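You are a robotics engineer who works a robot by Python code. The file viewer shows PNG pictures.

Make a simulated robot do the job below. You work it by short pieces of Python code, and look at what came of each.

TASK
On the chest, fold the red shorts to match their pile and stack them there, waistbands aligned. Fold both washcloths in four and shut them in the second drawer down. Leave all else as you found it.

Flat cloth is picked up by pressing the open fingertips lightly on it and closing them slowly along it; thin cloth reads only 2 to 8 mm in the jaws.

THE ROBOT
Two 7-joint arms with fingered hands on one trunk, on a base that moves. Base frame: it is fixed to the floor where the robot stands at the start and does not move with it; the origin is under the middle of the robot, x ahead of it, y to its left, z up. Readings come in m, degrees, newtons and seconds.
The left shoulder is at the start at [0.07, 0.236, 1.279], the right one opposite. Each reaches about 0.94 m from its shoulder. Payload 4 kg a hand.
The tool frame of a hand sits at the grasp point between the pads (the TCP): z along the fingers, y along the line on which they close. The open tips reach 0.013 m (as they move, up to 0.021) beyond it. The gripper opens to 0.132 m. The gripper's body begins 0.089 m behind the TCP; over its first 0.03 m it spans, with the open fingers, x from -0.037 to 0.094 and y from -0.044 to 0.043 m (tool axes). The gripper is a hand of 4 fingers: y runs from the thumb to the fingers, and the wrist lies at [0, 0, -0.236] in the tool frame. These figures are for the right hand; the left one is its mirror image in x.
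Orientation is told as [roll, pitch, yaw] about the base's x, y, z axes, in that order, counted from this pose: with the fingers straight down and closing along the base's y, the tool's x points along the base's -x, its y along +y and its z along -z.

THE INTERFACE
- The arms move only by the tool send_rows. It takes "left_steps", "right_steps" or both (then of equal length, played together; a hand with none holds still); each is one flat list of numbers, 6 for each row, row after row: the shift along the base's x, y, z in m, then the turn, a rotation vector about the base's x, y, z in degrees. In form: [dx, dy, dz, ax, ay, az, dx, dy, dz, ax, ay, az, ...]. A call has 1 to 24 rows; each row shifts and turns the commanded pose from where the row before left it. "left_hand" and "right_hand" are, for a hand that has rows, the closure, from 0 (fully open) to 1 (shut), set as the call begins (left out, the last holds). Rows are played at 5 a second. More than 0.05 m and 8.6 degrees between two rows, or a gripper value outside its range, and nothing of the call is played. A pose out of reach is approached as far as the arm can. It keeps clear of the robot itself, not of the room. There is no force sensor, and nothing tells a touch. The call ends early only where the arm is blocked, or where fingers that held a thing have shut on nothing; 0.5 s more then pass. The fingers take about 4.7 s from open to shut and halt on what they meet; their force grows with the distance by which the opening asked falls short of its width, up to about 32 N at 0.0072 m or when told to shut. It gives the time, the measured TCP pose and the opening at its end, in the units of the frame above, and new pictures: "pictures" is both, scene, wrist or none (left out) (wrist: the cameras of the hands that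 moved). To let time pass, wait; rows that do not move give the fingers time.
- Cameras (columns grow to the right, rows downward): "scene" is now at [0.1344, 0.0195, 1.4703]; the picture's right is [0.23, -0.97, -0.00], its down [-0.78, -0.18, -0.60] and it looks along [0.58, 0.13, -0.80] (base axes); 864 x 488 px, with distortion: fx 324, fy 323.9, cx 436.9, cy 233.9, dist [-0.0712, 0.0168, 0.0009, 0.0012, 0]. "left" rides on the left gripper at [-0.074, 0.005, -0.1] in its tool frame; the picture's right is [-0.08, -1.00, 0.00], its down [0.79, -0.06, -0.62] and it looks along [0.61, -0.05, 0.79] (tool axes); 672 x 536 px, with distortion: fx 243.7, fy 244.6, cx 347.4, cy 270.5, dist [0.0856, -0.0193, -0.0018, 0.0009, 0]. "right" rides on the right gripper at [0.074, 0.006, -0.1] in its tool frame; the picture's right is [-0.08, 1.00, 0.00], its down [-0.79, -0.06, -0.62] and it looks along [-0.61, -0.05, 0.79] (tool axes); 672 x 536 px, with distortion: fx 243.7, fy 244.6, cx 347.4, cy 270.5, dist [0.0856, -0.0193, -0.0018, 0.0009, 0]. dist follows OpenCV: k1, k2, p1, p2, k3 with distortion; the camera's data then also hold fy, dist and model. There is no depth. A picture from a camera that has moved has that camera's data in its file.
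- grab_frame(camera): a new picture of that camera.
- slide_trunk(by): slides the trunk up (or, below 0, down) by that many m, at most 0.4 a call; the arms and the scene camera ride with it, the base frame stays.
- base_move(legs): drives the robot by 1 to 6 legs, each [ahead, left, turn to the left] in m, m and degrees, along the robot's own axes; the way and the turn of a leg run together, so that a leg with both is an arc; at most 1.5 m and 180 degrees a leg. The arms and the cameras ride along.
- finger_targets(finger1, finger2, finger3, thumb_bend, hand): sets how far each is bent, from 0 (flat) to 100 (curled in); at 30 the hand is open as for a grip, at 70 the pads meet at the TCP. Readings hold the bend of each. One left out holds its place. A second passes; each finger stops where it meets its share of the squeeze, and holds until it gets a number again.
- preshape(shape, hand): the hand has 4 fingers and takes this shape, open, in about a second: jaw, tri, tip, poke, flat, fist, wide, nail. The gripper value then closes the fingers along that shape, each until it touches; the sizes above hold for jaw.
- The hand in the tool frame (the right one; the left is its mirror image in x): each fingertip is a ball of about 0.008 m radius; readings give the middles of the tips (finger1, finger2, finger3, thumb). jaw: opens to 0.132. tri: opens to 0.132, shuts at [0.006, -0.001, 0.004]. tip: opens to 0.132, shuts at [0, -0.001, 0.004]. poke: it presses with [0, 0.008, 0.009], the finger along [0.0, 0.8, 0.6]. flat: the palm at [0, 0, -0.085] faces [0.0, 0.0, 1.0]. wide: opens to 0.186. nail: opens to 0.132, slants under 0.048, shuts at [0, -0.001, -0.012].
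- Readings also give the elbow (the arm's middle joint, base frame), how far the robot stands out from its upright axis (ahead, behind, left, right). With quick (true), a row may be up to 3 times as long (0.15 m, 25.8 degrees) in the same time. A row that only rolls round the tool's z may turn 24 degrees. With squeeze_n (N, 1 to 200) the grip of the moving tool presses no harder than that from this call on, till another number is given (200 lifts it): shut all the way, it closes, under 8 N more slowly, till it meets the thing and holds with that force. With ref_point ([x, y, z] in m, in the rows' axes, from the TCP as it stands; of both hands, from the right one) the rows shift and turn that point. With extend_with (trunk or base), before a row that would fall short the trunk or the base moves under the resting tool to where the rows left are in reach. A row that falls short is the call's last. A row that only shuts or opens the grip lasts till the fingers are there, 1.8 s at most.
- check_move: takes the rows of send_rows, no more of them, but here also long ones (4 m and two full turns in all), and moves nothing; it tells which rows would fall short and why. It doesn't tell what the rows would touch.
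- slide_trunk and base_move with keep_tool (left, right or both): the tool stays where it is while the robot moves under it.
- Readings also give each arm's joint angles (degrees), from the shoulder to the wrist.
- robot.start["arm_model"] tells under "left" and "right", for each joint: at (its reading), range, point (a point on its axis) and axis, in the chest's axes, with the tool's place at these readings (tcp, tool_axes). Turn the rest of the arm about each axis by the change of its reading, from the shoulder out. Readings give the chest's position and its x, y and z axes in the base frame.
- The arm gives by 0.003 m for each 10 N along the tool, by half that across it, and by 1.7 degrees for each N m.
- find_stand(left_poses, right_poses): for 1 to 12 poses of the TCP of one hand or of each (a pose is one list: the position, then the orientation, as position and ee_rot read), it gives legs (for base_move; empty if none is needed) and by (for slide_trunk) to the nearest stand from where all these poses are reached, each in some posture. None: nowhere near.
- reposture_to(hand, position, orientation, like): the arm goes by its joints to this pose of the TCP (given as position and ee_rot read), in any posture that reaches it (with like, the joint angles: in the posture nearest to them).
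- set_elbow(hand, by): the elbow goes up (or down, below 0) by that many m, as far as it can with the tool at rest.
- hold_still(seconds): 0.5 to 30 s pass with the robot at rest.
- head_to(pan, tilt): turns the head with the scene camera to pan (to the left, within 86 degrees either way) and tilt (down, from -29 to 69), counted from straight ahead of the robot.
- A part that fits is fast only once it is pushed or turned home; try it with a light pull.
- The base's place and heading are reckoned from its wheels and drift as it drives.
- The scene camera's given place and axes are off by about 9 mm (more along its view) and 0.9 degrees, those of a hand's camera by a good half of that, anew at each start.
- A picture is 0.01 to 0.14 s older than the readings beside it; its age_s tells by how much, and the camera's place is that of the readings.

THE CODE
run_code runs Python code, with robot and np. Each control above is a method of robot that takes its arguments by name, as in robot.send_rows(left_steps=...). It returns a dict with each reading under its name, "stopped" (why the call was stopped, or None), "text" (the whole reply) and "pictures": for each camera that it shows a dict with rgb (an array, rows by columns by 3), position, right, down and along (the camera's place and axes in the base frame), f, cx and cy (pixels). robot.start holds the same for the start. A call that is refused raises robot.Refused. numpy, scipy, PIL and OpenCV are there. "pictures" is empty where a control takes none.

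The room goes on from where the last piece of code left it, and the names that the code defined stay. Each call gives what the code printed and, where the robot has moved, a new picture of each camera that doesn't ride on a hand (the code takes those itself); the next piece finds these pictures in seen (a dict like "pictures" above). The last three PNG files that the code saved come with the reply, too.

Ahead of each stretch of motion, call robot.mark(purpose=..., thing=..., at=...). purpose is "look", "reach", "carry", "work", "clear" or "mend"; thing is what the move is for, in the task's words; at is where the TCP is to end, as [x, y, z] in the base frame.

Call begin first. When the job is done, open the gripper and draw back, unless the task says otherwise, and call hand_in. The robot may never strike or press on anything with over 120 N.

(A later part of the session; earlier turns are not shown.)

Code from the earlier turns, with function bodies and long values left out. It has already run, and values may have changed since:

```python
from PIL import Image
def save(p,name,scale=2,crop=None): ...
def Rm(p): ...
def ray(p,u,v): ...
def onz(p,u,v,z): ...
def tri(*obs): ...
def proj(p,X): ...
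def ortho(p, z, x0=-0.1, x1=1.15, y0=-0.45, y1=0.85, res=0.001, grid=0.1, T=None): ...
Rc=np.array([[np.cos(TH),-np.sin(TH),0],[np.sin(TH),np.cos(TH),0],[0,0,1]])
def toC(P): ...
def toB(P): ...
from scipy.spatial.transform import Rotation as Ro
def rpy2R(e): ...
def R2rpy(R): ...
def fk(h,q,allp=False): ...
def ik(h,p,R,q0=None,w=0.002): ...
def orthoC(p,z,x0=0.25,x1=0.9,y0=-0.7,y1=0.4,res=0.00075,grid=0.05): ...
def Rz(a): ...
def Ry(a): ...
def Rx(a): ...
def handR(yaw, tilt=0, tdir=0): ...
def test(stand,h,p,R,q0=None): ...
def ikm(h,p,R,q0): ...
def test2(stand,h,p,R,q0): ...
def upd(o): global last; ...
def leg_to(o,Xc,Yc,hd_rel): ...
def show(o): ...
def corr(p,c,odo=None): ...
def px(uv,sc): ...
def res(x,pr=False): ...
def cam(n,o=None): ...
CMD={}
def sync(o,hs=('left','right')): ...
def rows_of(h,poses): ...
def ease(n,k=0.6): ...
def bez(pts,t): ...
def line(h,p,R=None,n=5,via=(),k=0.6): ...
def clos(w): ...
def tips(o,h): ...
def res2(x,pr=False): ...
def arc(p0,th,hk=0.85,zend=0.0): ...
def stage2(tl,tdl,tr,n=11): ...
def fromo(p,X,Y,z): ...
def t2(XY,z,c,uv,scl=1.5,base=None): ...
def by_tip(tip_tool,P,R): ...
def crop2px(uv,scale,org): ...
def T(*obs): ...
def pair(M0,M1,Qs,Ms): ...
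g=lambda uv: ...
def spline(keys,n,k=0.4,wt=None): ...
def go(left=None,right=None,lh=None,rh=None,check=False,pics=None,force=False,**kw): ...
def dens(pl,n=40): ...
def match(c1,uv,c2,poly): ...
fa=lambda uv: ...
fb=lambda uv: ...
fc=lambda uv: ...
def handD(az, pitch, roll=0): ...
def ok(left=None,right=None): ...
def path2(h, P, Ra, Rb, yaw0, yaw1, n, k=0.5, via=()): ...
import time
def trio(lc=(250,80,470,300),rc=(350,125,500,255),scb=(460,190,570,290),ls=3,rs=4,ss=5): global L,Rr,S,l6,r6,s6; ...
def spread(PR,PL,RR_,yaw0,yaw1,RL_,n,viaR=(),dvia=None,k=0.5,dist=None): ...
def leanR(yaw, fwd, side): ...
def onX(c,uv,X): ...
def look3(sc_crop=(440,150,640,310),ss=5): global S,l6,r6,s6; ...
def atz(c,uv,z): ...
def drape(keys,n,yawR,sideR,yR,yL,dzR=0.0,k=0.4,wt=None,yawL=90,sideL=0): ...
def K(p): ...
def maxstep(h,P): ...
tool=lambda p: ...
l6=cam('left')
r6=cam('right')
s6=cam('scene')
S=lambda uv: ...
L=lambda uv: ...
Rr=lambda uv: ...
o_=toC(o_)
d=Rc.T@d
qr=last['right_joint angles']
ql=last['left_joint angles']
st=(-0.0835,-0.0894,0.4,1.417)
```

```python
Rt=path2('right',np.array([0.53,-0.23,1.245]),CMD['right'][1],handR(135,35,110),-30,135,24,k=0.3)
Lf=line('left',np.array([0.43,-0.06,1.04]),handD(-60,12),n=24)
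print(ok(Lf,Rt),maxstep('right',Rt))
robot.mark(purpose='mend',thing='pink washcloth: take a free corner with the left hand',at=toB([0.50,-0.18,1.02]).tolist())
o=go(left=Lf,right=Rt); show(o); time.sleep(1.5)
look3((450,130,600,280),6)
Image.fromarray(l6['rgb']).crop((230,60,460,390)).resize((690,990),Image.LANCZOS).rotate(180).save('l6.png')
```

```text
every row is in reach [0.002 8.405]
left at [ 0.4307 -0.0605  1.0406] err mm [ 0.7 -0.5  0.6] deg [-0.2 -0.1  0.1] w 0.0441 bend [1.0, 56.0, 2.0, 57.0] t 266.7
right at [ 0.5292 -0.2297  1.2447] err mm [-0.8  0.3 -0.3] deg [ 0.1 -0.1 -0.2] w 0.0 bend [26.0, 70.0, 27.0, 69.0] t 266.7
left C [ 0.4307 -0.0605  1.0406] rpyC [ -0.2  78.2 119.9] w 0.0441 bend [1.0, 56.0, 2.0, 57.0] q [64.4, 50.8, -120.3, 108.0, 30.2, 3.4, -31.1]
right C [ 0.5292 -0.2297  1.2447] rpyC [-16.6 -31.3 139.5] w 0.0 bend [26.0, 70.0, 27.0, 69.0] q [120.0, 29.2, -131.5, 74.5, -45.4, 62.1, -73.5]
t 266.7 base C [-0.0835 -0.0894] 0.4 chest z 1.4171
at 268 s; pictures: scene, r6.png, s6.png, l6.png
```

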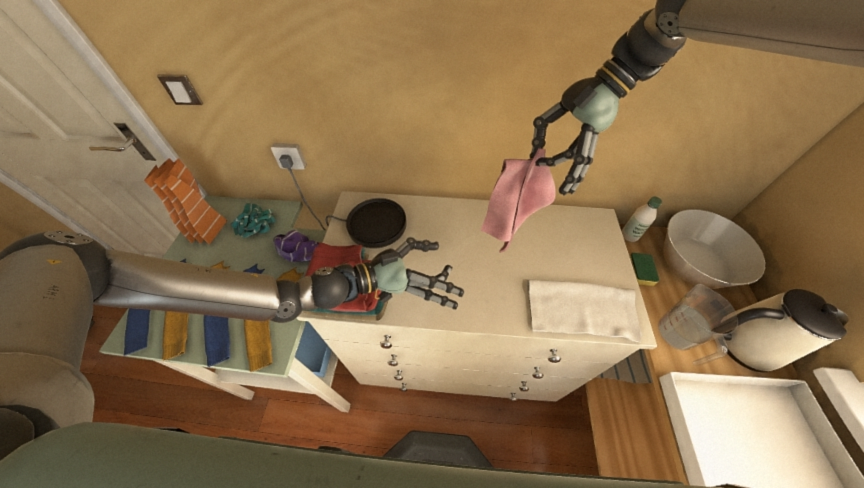

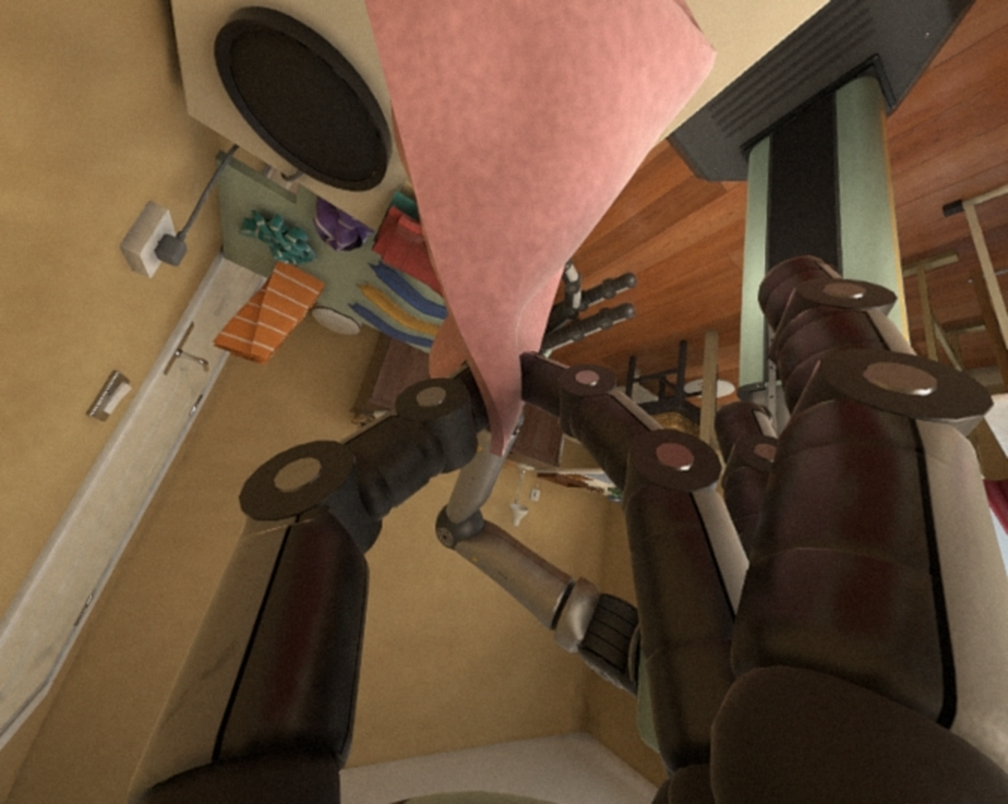

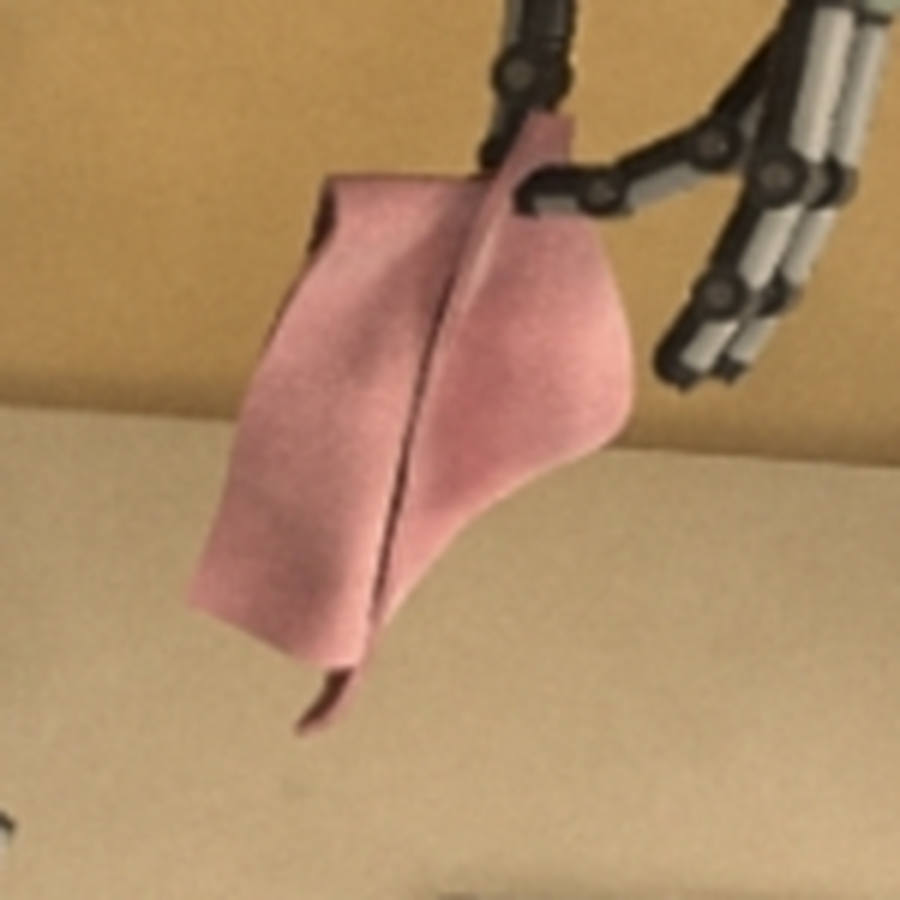

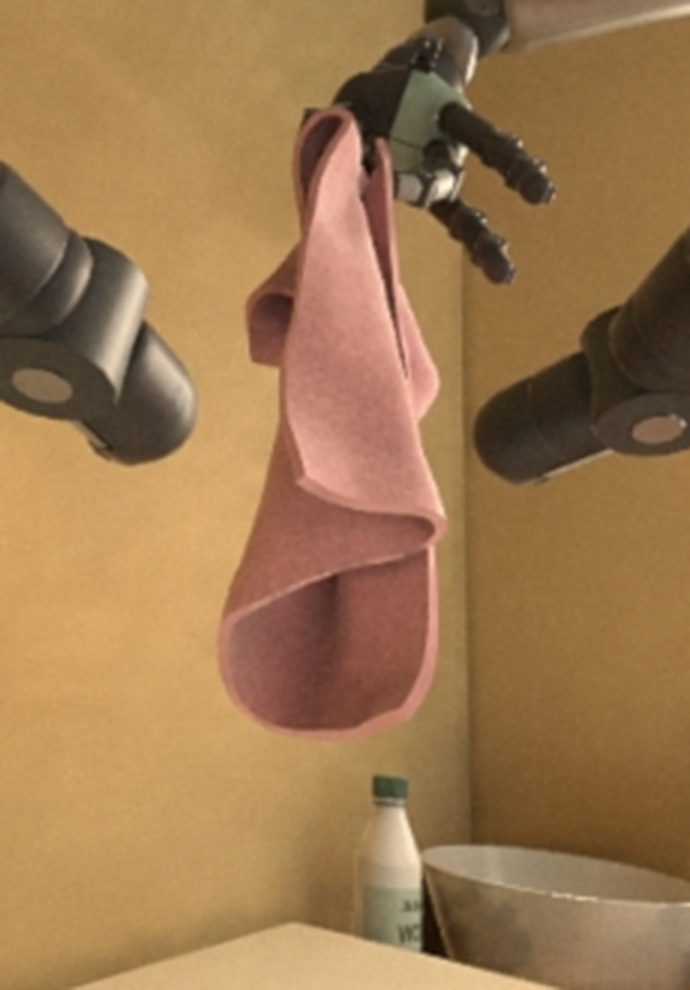

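```python
L=lambda uv:crop2px((689-uv[0],989-uv[1]),3,(230,60))
print('W',T((s6,S((190,603))),(l6,L((300,481)))))
print('fold',T((s6,S((345,668))),(l6,L((443,527)))))
print('top',T((s6,S((328,178))),(l6,L((333,107)))))
print('Q2',T((s6,S((297,735))),(l6,L((410,717)))))
polyL=dens([L(p) for p in [(300,481),(285,420),(285,360),(300,270),(310,190)]])
for q in [(207,555),(225,480),(240,420)]: print(q,match(s6,S(q),l6,polyL))
polyL=dens([L(p) for p in [(300,481),(350,503),(410,513),(443,527)]])
for q in [(230,622),(270,642),(310,662)]: print(q,match(s6,S(q),l6,polyL))
ims=[]
for i in range(5):
    c=cam('left'); ims.append(c['rgb'][130:330,290:410][::-1,::-1]); time.sleep(0.2)
Image.fromarray(np.hstack(ims)).resize((1800,600),Image.LANCZOS).save('sw.png')
```

```text
W (array([ 0.4975, -0.1463,  1.0598]), [0.0007, 0.0007])
fold (array([ 0.4741, -0.2024,  1.0578]), [0.0009, 0.0009])
top (array([ 0.5163, -0.1682,  1.2436]), [0.0017, 0.0017])
Q2 (array([ 0.4828, -0.1948,  0.9992]), [0.0022, 0.0022])
(207, 555) [[0.506, -0.15, 1.078]]
(225, 480) [[0.513, -0.152, 1.112]]
(240, 420) [[0.512, -0.154, 1.143]]
(230, 622) [[0.492, -0.161, 1.058]]
(270, 642) [[0.484, -0.175, 1.058]]
(310, 662) [[0.477, -0.19, 1.058]]
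at 268 s; pictures: sw.png
```

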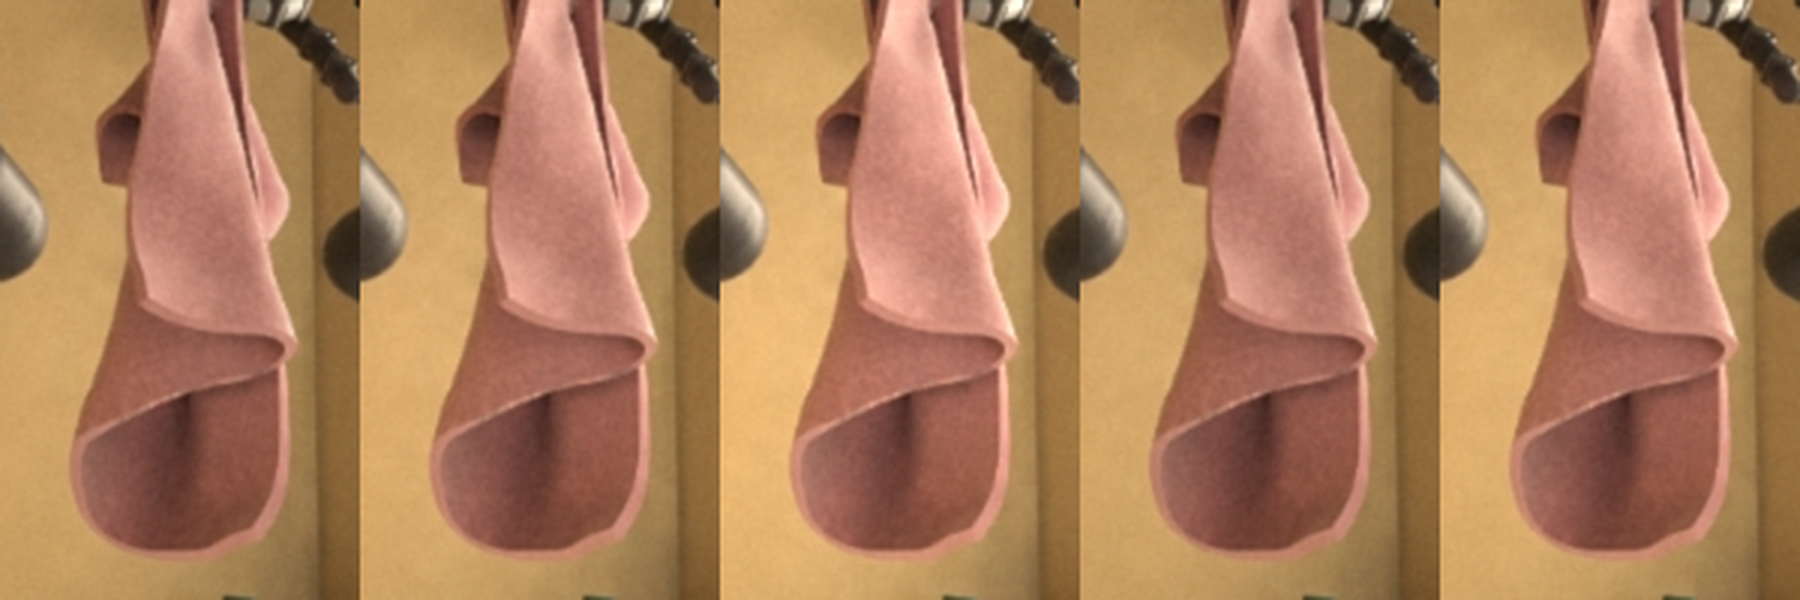

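```python
Rw=handD(-88,10); Pw=np.array([0.4966,-0.169,1.077])-0.004*Rw[:,2]
p0,R_0=CMD['left']; w=Ro.from_matrix(Rw@R_0.T).as_rotvec()
ts=ease(12,0.6)
Lf=[(bez([p0,np.array([0.49,-0.07,1.075]),np.array([0.499,-0.10,1.086]),Pw],t),Ro.from_rotvec(w*min(1,t/0.7)).as_matrix()@R_0) for t in ts]
print(ok(Lf),maxstep('left',Lf))
o=go(left=Lf,lh=clos(0.04)); print(tips(o,'left').round(3))
look3((450,130,600,280),6)
Image.fromarray(l6['rgb']).crop((230,120,460,350)).resize((920,920),Image.LANCZOS).rotate(180).save('l6.png')
```

```text
every row is in reach [0.014 4.45 ]
left at [ 0.4972 -0.166   1.0787] err mm [ 0.7 -0.9  1. ] deg [-0.   0.2  0.3] w 0.0391 bend [2.0, 58.0, 1.0, 58.0] t 271.5
[[ 0.396 -0.156  1.058]
 [ 0.47  -0.172  1.077]
 [ 0.395 -0.163  1.104]
 [ 0.527 -0.168  1.078]]
at 272 s; pictures: scene, r6.png, s6.png, l6.png
```

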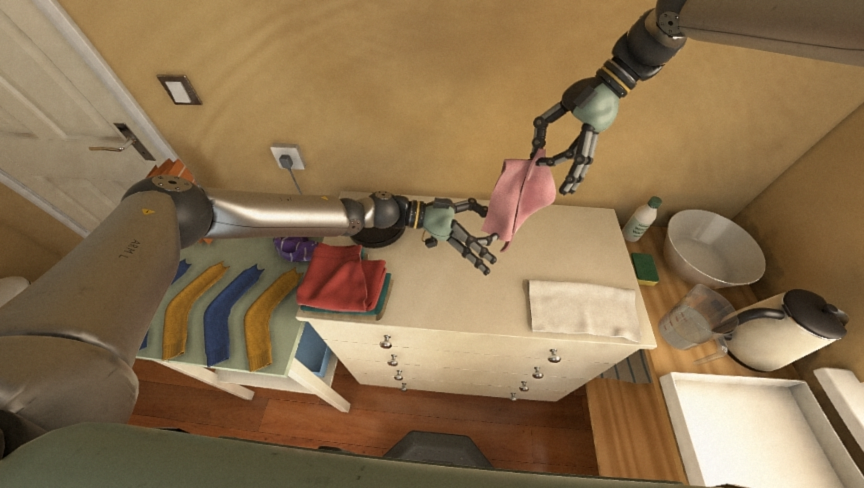

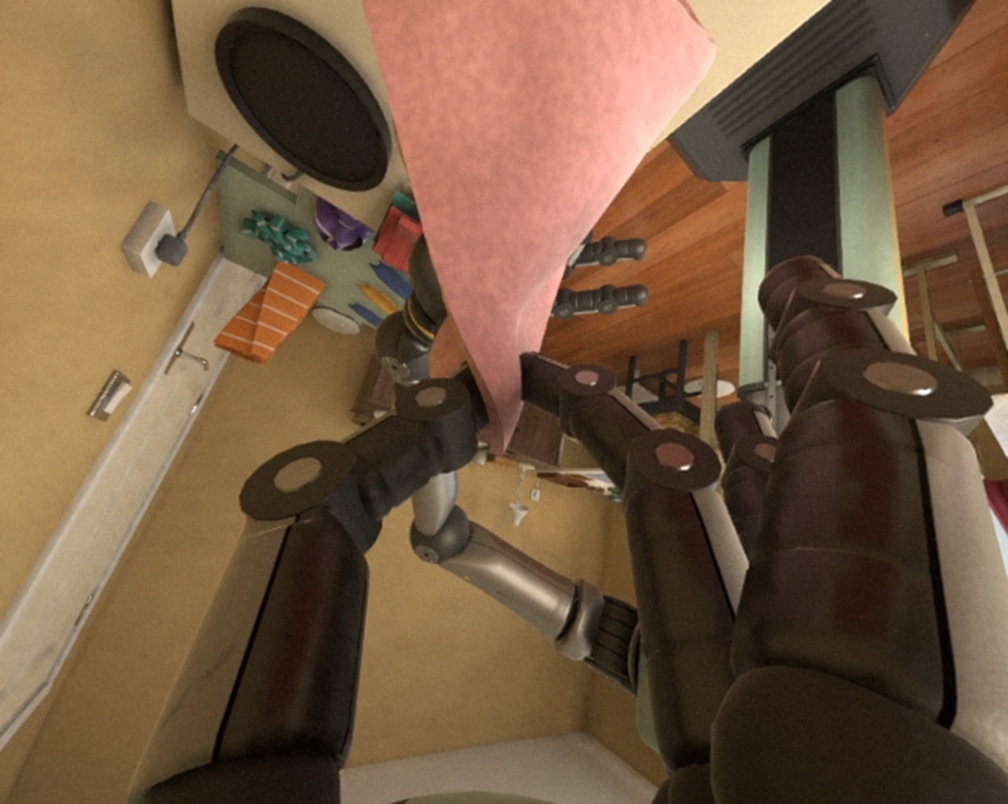

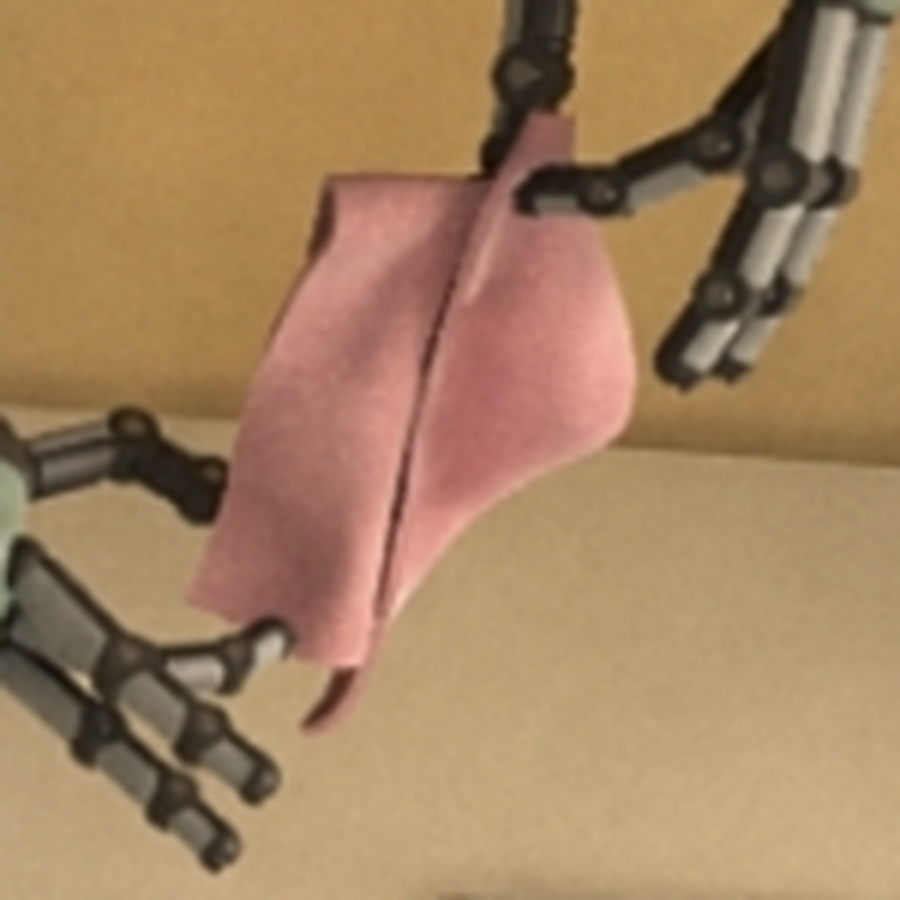

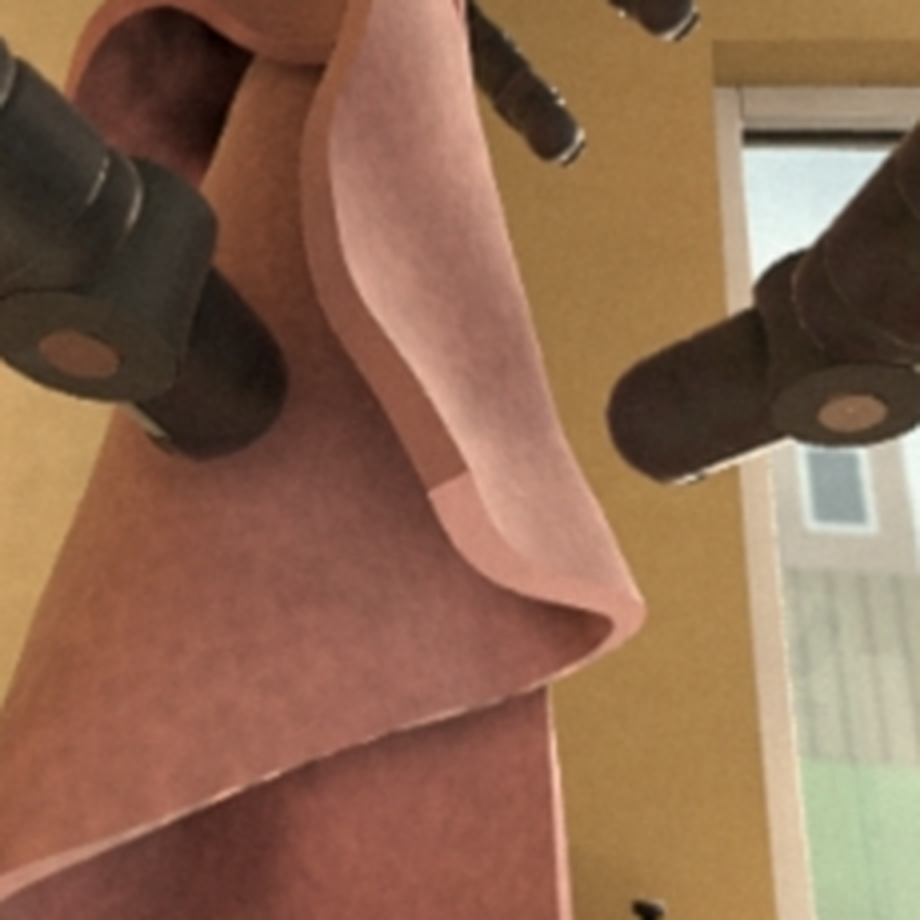

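```python
o=go(left=line('left',CMD['left'][0],n=8),lh=1.0); show(o)
l6=cam('left'); Image.fromarray(l6['rgb']).crop((230,120,460,350)).resize((920,920),Image.LANCZOS).rotate(180).save('l6.png')
def slerp(Ra,Rb,t): return Ro.from_rotvec(Ro.from_matrix(Rb@Ra.T).as_rotvec()*t).as_matrix()@Ra
RLf=handR(32,42,32); RRf=handD(35,15,180)
pl,Rl=CMD['left']; pr,Rr0=CMD['right']
n=16; ts=ease(n,0.5)
L1=[(bez([pl,np.array([0.50,-0.09,1.11]),np.array([0.52,-0.06,1.20]),np.array([0.535,-0.07,1.25])],t),slerp(Rl,RLf,0.72*t)) for t in ts]
R1=[(bez([pr,np.array([0.51,-0.235,1.21]),np.array([0.50,-0.195,1.15])],t),slerp(Rr0,RRf,0.5*t)) for t in ts]
ts2=ease(10,0.5)
L2=[(bez([L1[-1][0],np.array([0.55,-0.07,1.25])],t),slerp(Rl,RLf,0.72+0.28*t)) for t in ts2]
R2=[(bez([R1[-1][0],np.array([0.45,-0.25,1.16]),np.array([0.37,-0.23,1.07])],t),slerp(Rr0,RRf,0.5+0.5*t)) for t in ts2]
print([round(np.linalg.norm(a[0]-b[0]),3) for a,b in zip(L1,R1)])
print(ok(L1[1::2]+L2,R1[1::2]+R2),maxstep('left',L1+L2),maxstep('right',R1+R2))
def handpts(h,p,R):
    sx=1 if h=='right' else -1
    pts=[(0,0,0),(0,0.045,-0.04),(0,-0.05,-0.045),(0,-0.055,-0.08),(0.023,0.1,-0.01),(-0.023,0.1,-0.01),(0.023,0.07,-0.05),(-0.023,0.07,-0.05),(0,0,-0.11),(0,0.03,-0.10),(0,-0.03,-0.10),(0,0,-0.17),(0,0,-0.236),(0.085*sx,0,-0.105),(-0.055*sx,0,-0.12)]
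    return p+np.array(pts)@R.T
def gap(Lf,Rt): return [round(float(np.linalg.norm(handpts('left',*a)[:,None]-handpts('right',*b)[None],axis=2).min()),3) for a,b in zip(Lf,Rt)]
print(gap(L1+L2,R1+R2))
```

```text
left at [ 0.4977 -0.1653  1.0787] err mm [ 1.2 -0.2  1. ] deg [-0.   0.2  0.3] w 0.0 bend [26.0, 71.0, 27.0, 70.0] t 276.7
left C [ 0.4977 -0.1653  1.0787] rpyC [ 1.2 80.  93.5] w 0.0 bend [26.0, 71.0, 27.0, 70.0] q [73.8, 29.3, -116.6, 78.2, 18.7, 35.5, -16.4]
right C [ 0.5291 -0.2306  1.2449] rpyC [-16.6 -31.3 139.5] w 0.0 bend [26.0, 70.0, 27.0, 69.0] q [120.1, 29.3, -131.4, 74.7, -45.5, 62.0, -73.4]
t 276.7 base C [-0.0835 -0.0894] 0.4 chest z 1.4169
[np.float64(0.18), np.float64(0.176), np.float64(0.171), np.float64(0.166), np.float64(0.16), np.float64(0.155), np.float64(0.15), np.float64(0.146), np.float64(0.144), np.float64(0.144), np.float64(0.145), np.float64(0.148), np.float64(0.152), np.float64(0.157), np.float64(0.161), np.float64(0.164)]
every row is in reach [0.018 7.51 ] [0.022 6.272]
[0.18, 0.176, 0.171, 0.166, 0.16, 0.155, 0.15, 0.146, 0.144, 0.144, 0.145, 0.148, 0.152, 0.157, 0.161, 0.164, 0.17, 0.179, 0.191, 0.206, 0.216, 0.223, 0.229, 0.236, 0.243, 0.25]
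at 277 s; pictures: scene, l6.png
```

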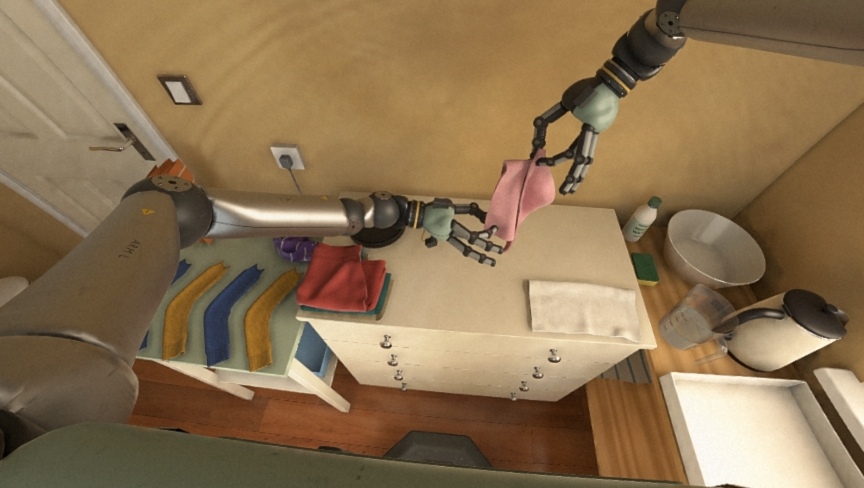

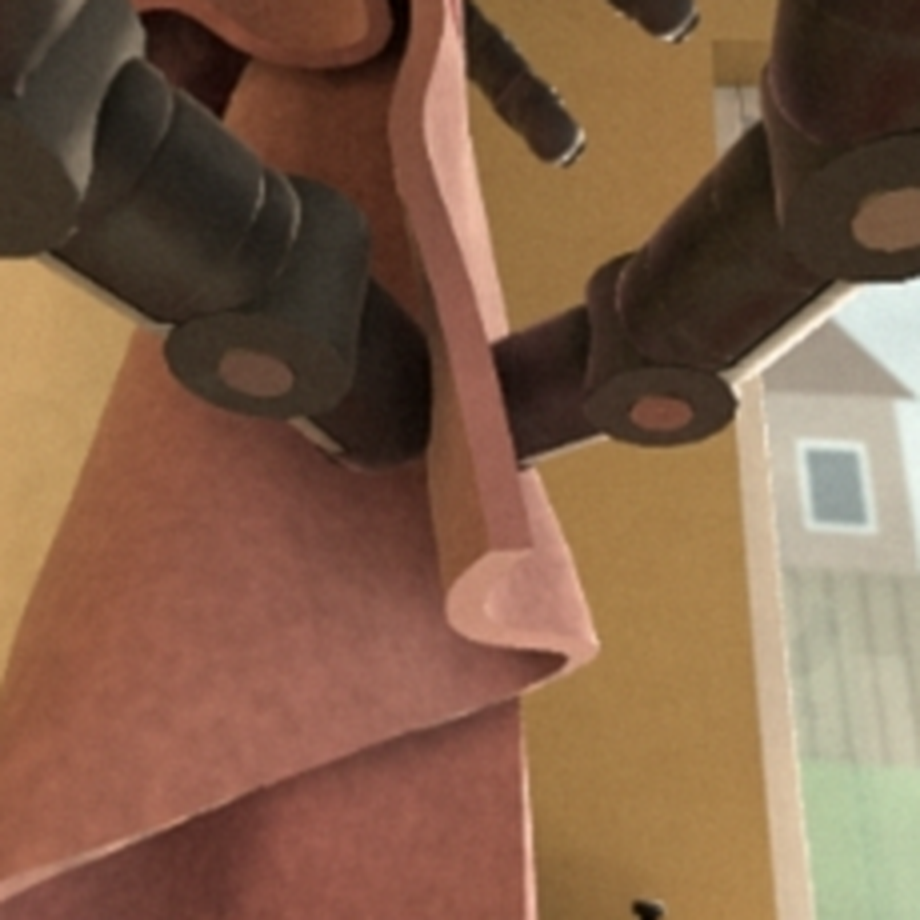

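```python
robot.mark(purpose='work',thing='pink washcloth: hang it from one corner to open it',at=toB(L2[-1][0]).tolist())
o=go(left=L1,right=R1)
o=go(left=L2,right=R2,rh=clos(0.045)); show(o); time.sleep(2.0)
look3((360,110,560,300),5)
Image.fromarray(r6['rgb']).resize((1008,804),Image.LANCZOS).rotate(180).save('r6.png')
```

```text
left at [ 0.5358 -0.0709  1.2508] err mm [ 0.8 -0.9  0.8] deg [0.1 0.2 0. ] w 0.0 bend [26.0, 70.0, 27.0, 70.0] t 281.0
right at [ 0.4996 -0.195   1.1494] err mm [-0.4 -0.  -0.6] deg [0.1 0.1 0.1] w 0.0 bend [26.0, 71.0, 27.0, 69.0] t 281.0
left at [ 0.5513 -0.0691  1.2507] err mm [1.3 0.9 0.7] deg [-0.2  0.1 -0. ] w 0.0 bend [26.0, 70.0, 27.0, 70.0] t 284.3
right at [ 0.369  -0.2294  1.0698] err mm [-1.   0.6 -0.2] deg [-0.   0.4 -0. ] w 0.0462 bend [0.0, 56.0, 5.0, 56.0] t 284.3
left C [ 0.5513 -0.0691  1.2507] rpyC [ -0.2 -41.8  32.1] w 0.0 bend [26.0, 70.0, 27.0, 70.0] q [131.7, -13.8, -130.5, 88.3, -68.7, 9.2, -55.1]
right C [ 0.369  -0.2294  1.0698] rpyC [  0.7 -74.7  34.3] w 0.0462 bend [0.0, 56.0, 5.0, 56.0] q [51.9, 67.9, -120.8, 130.9, 48.6, -15.7, -48.0]
t 284.3 base C [-0.0835 -0.0894] 0.4 chest z 1.4174
at 287 s; pictures: scene, l6.png, s6.png, r6.png
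```

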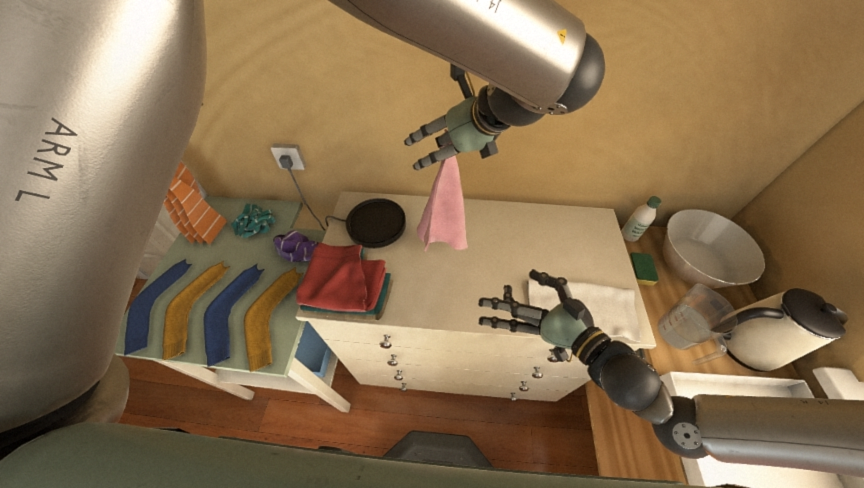

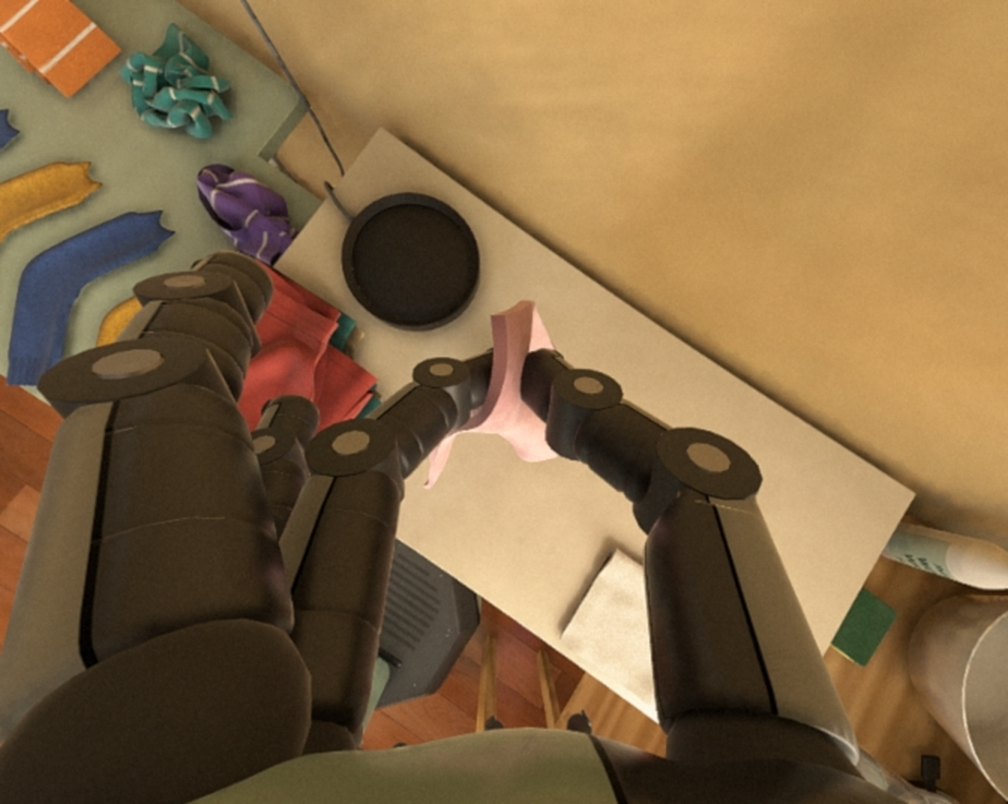

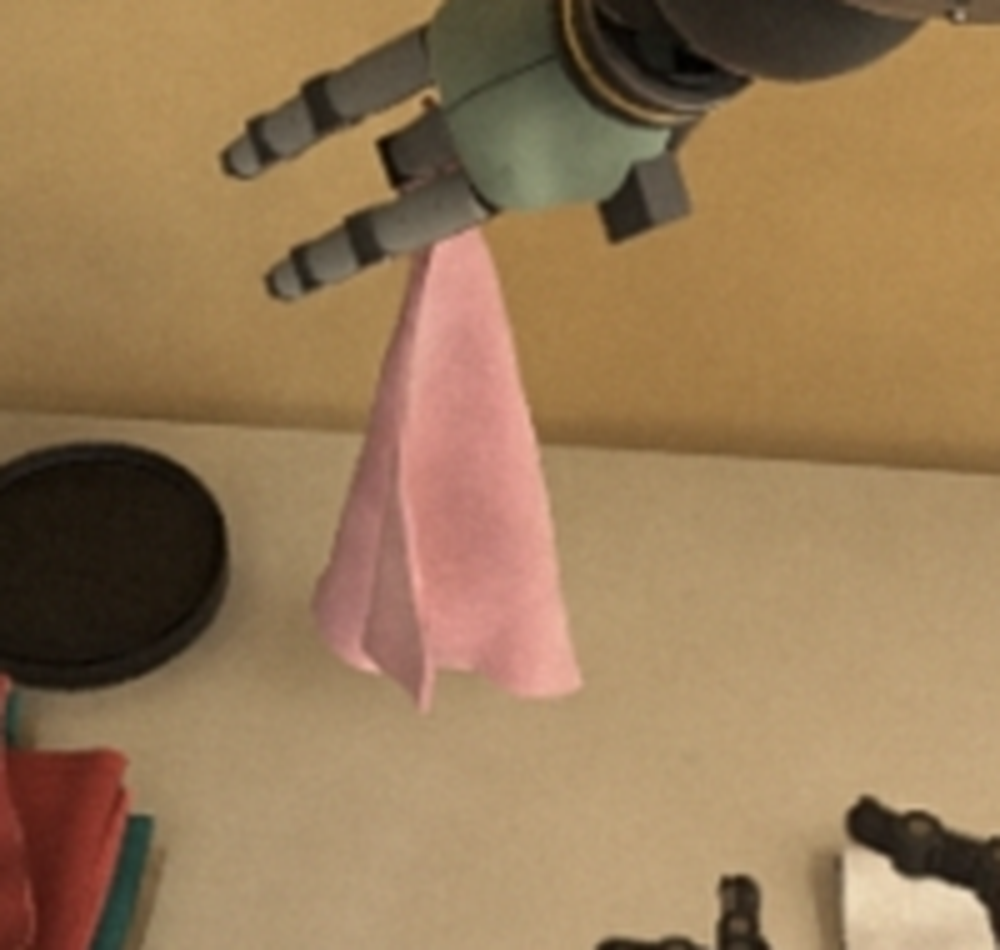

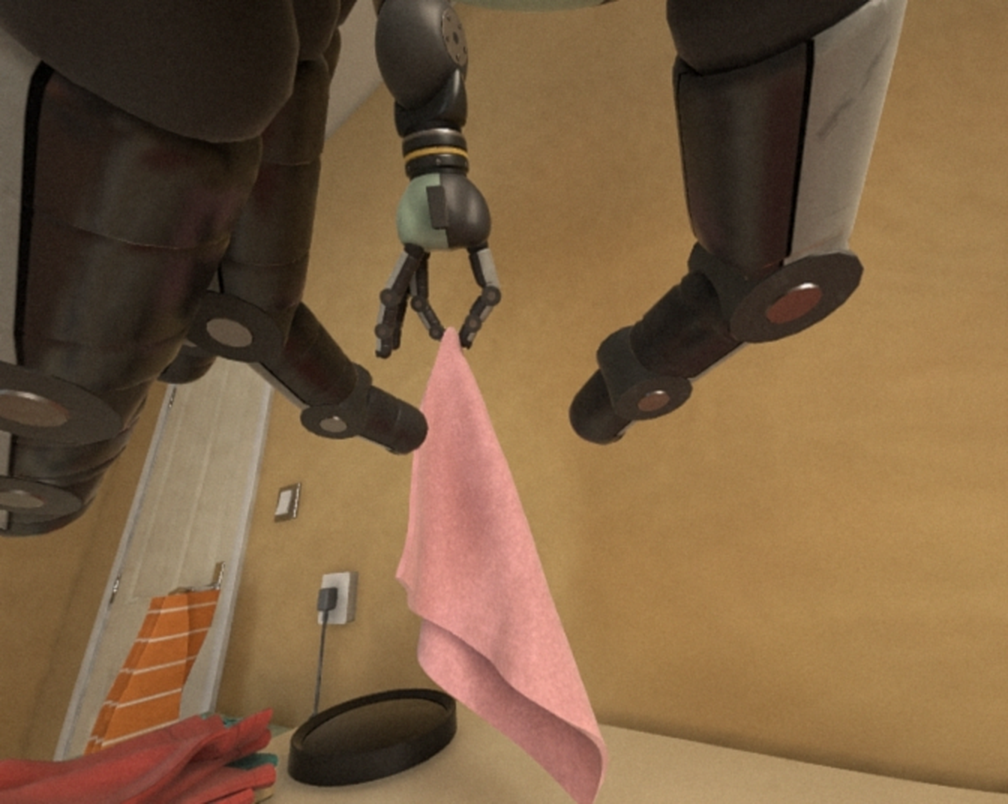

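```python
time.sleep(1.0)
l6=cam('left'); r6=cam('right'); s6=cam('scene')
save(s6,'s6.png',10,(405,180,485,265)); S=lambda uv:crop2px(uv,10,(405,180))
Image.fromarray(r6['rgb']).crop((340,80,440,230)).resize((700,1050),Image.LANCZOS).rotate(180).save('r6.png'); Rr=lambda uv:crop2px((699-uv[0],1049-uv[1]),7,(340,80))
save(l6,'l6.png',8,(265,250,385,340)); L=lambda uv:crop2px(uv,8,(265,250))
```

```text
at 290 s; pictures: s6.png, r6.png, l6.png
```

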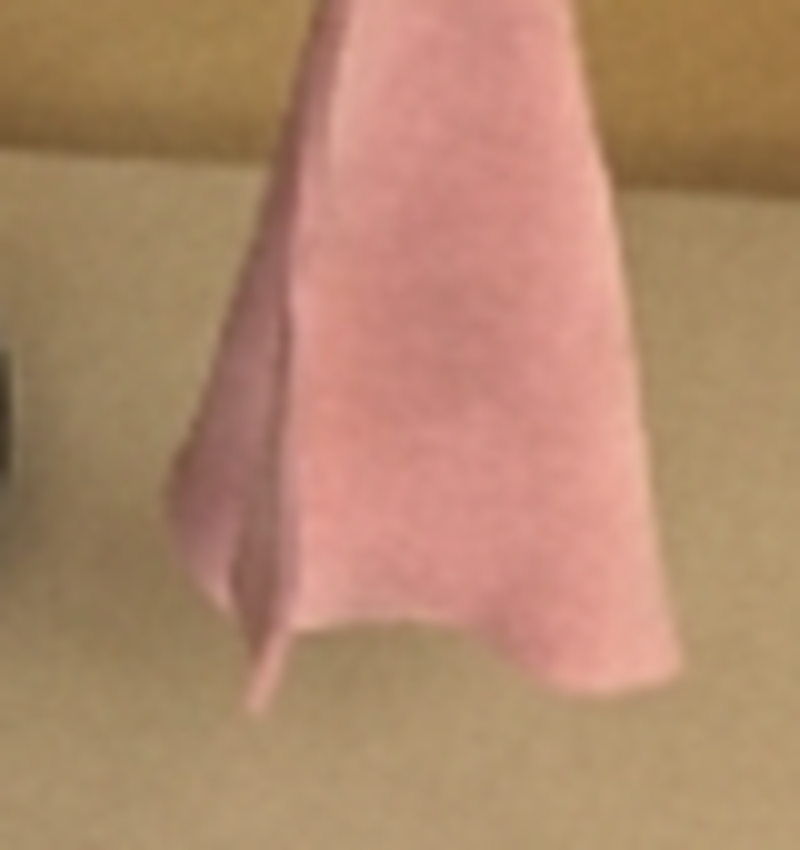

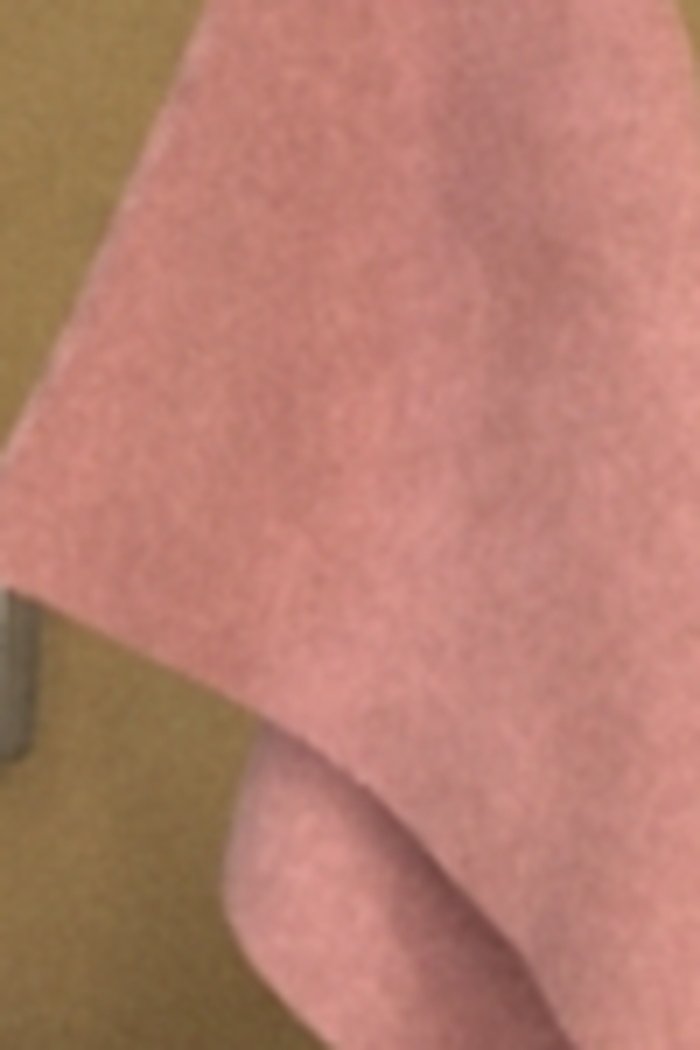

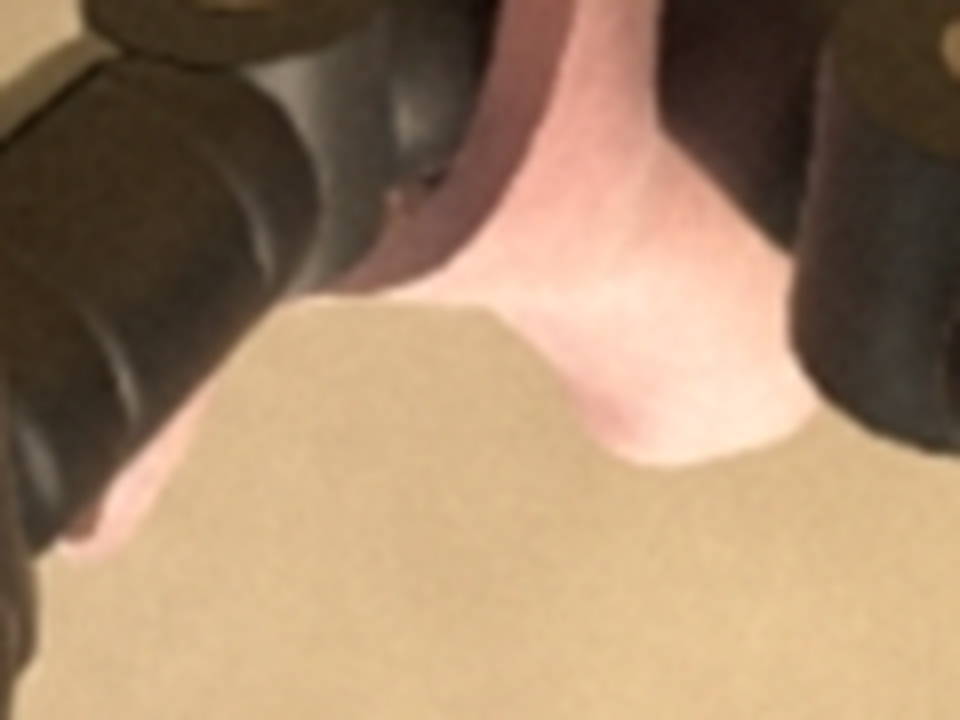

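```python
o=upd(robot.hold_still(seconds=4))
a=[];b=[];fr=[]
for i in range(5):
    c=cam('scene'); d=cam('right'); fr.append((c,d)); a.append(np.array(Image.fromarray(c['rgb'][180:265,405:485]).resize((360,382),Image.LANCZOS))); b.append(np.array(Image.fromarray(d['rgb'][80:230,350:470][::-1,::-1]).resize((360,450),Image.LANCZOS))); time.sleep(0.15)
Image.fromarray(np.vstack([np.hstack(a),np.hstack(b)])).save('sw.png')
```

```text
at 297 s; pictures: scene, sw.png
```

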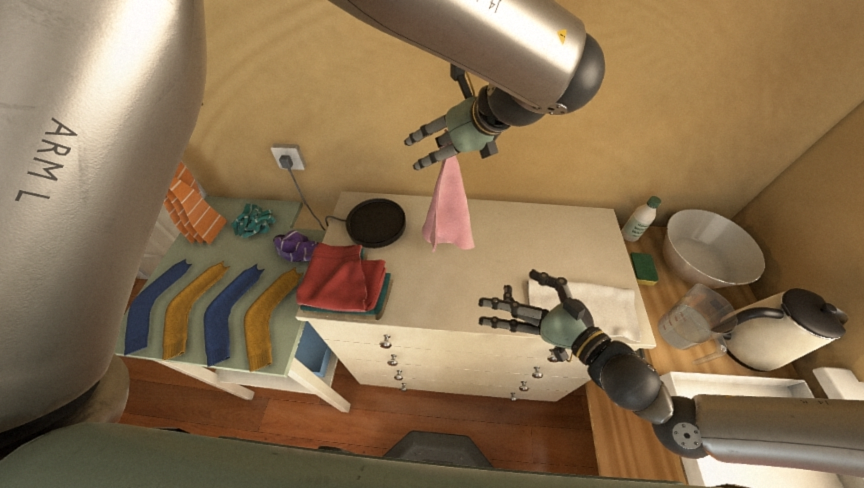

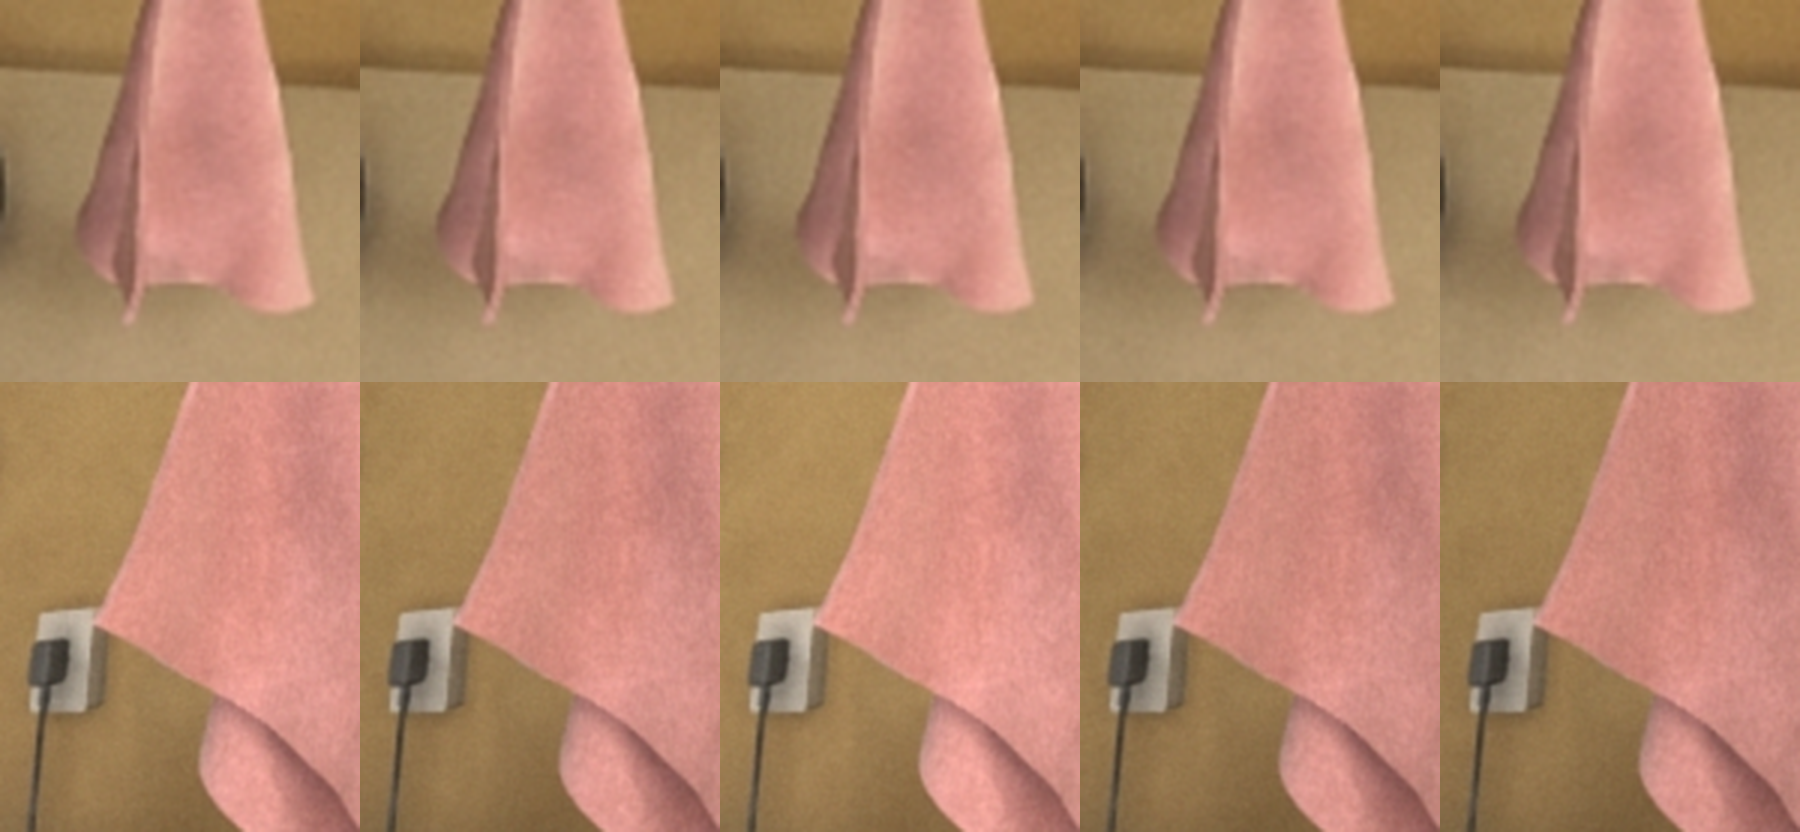

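```python
s6,r6=fr[-1]; l6=cam('left')
S=lambda uv:crop2px((uv[0]-1440,uv[1]),4.5,(405,180)); Rr=lambda uv:crop2px((359-(uv[0]-1440),449-(uv[1]-382)),3,(350,80))
print('Q1',T((s6,S((1568,325))),(r6,Rr((1534,624)))))
polyS=dens([S(p) for p in [(1568,325),(1578,290),(1581,230),(1581,150),(1585,80),(1594,10)]])
for q in [(1555,585),(1578,535),(1605,460),(1630,385)]: print(q,match(r6,Rr(q),s6,polyS))
polyS=dens([S(p) for p in [(1568,325),(1565,295),(1558,265)]])
for q in [(1570,644),(1610,668),(1655,694)]: print(q,match(r6,Rr(q),s6,polyS))
save(l6,'l6.png',8,(265,250,385,340))
```

```text
Q1 (array([ 0.4587, -0.0459,  1.0208]), [0.0021, 0.0021])
(1555, 585) [[0.467, -0.048, 1.033]]
(1578, 535) [[0.475, -0.049, 1.049]]
(1605, 460) [[0.487, -0.049, 1.077]]
(1630, 385) [[0.501, -0.048, 1.109]]
(1570, 644) [[0.481, -0.04, 1.013]]
(1610, 668) [[0.507, -0.034, 1.002]]
(1655, 694) []
at 297 s; pictures: l6.png
```

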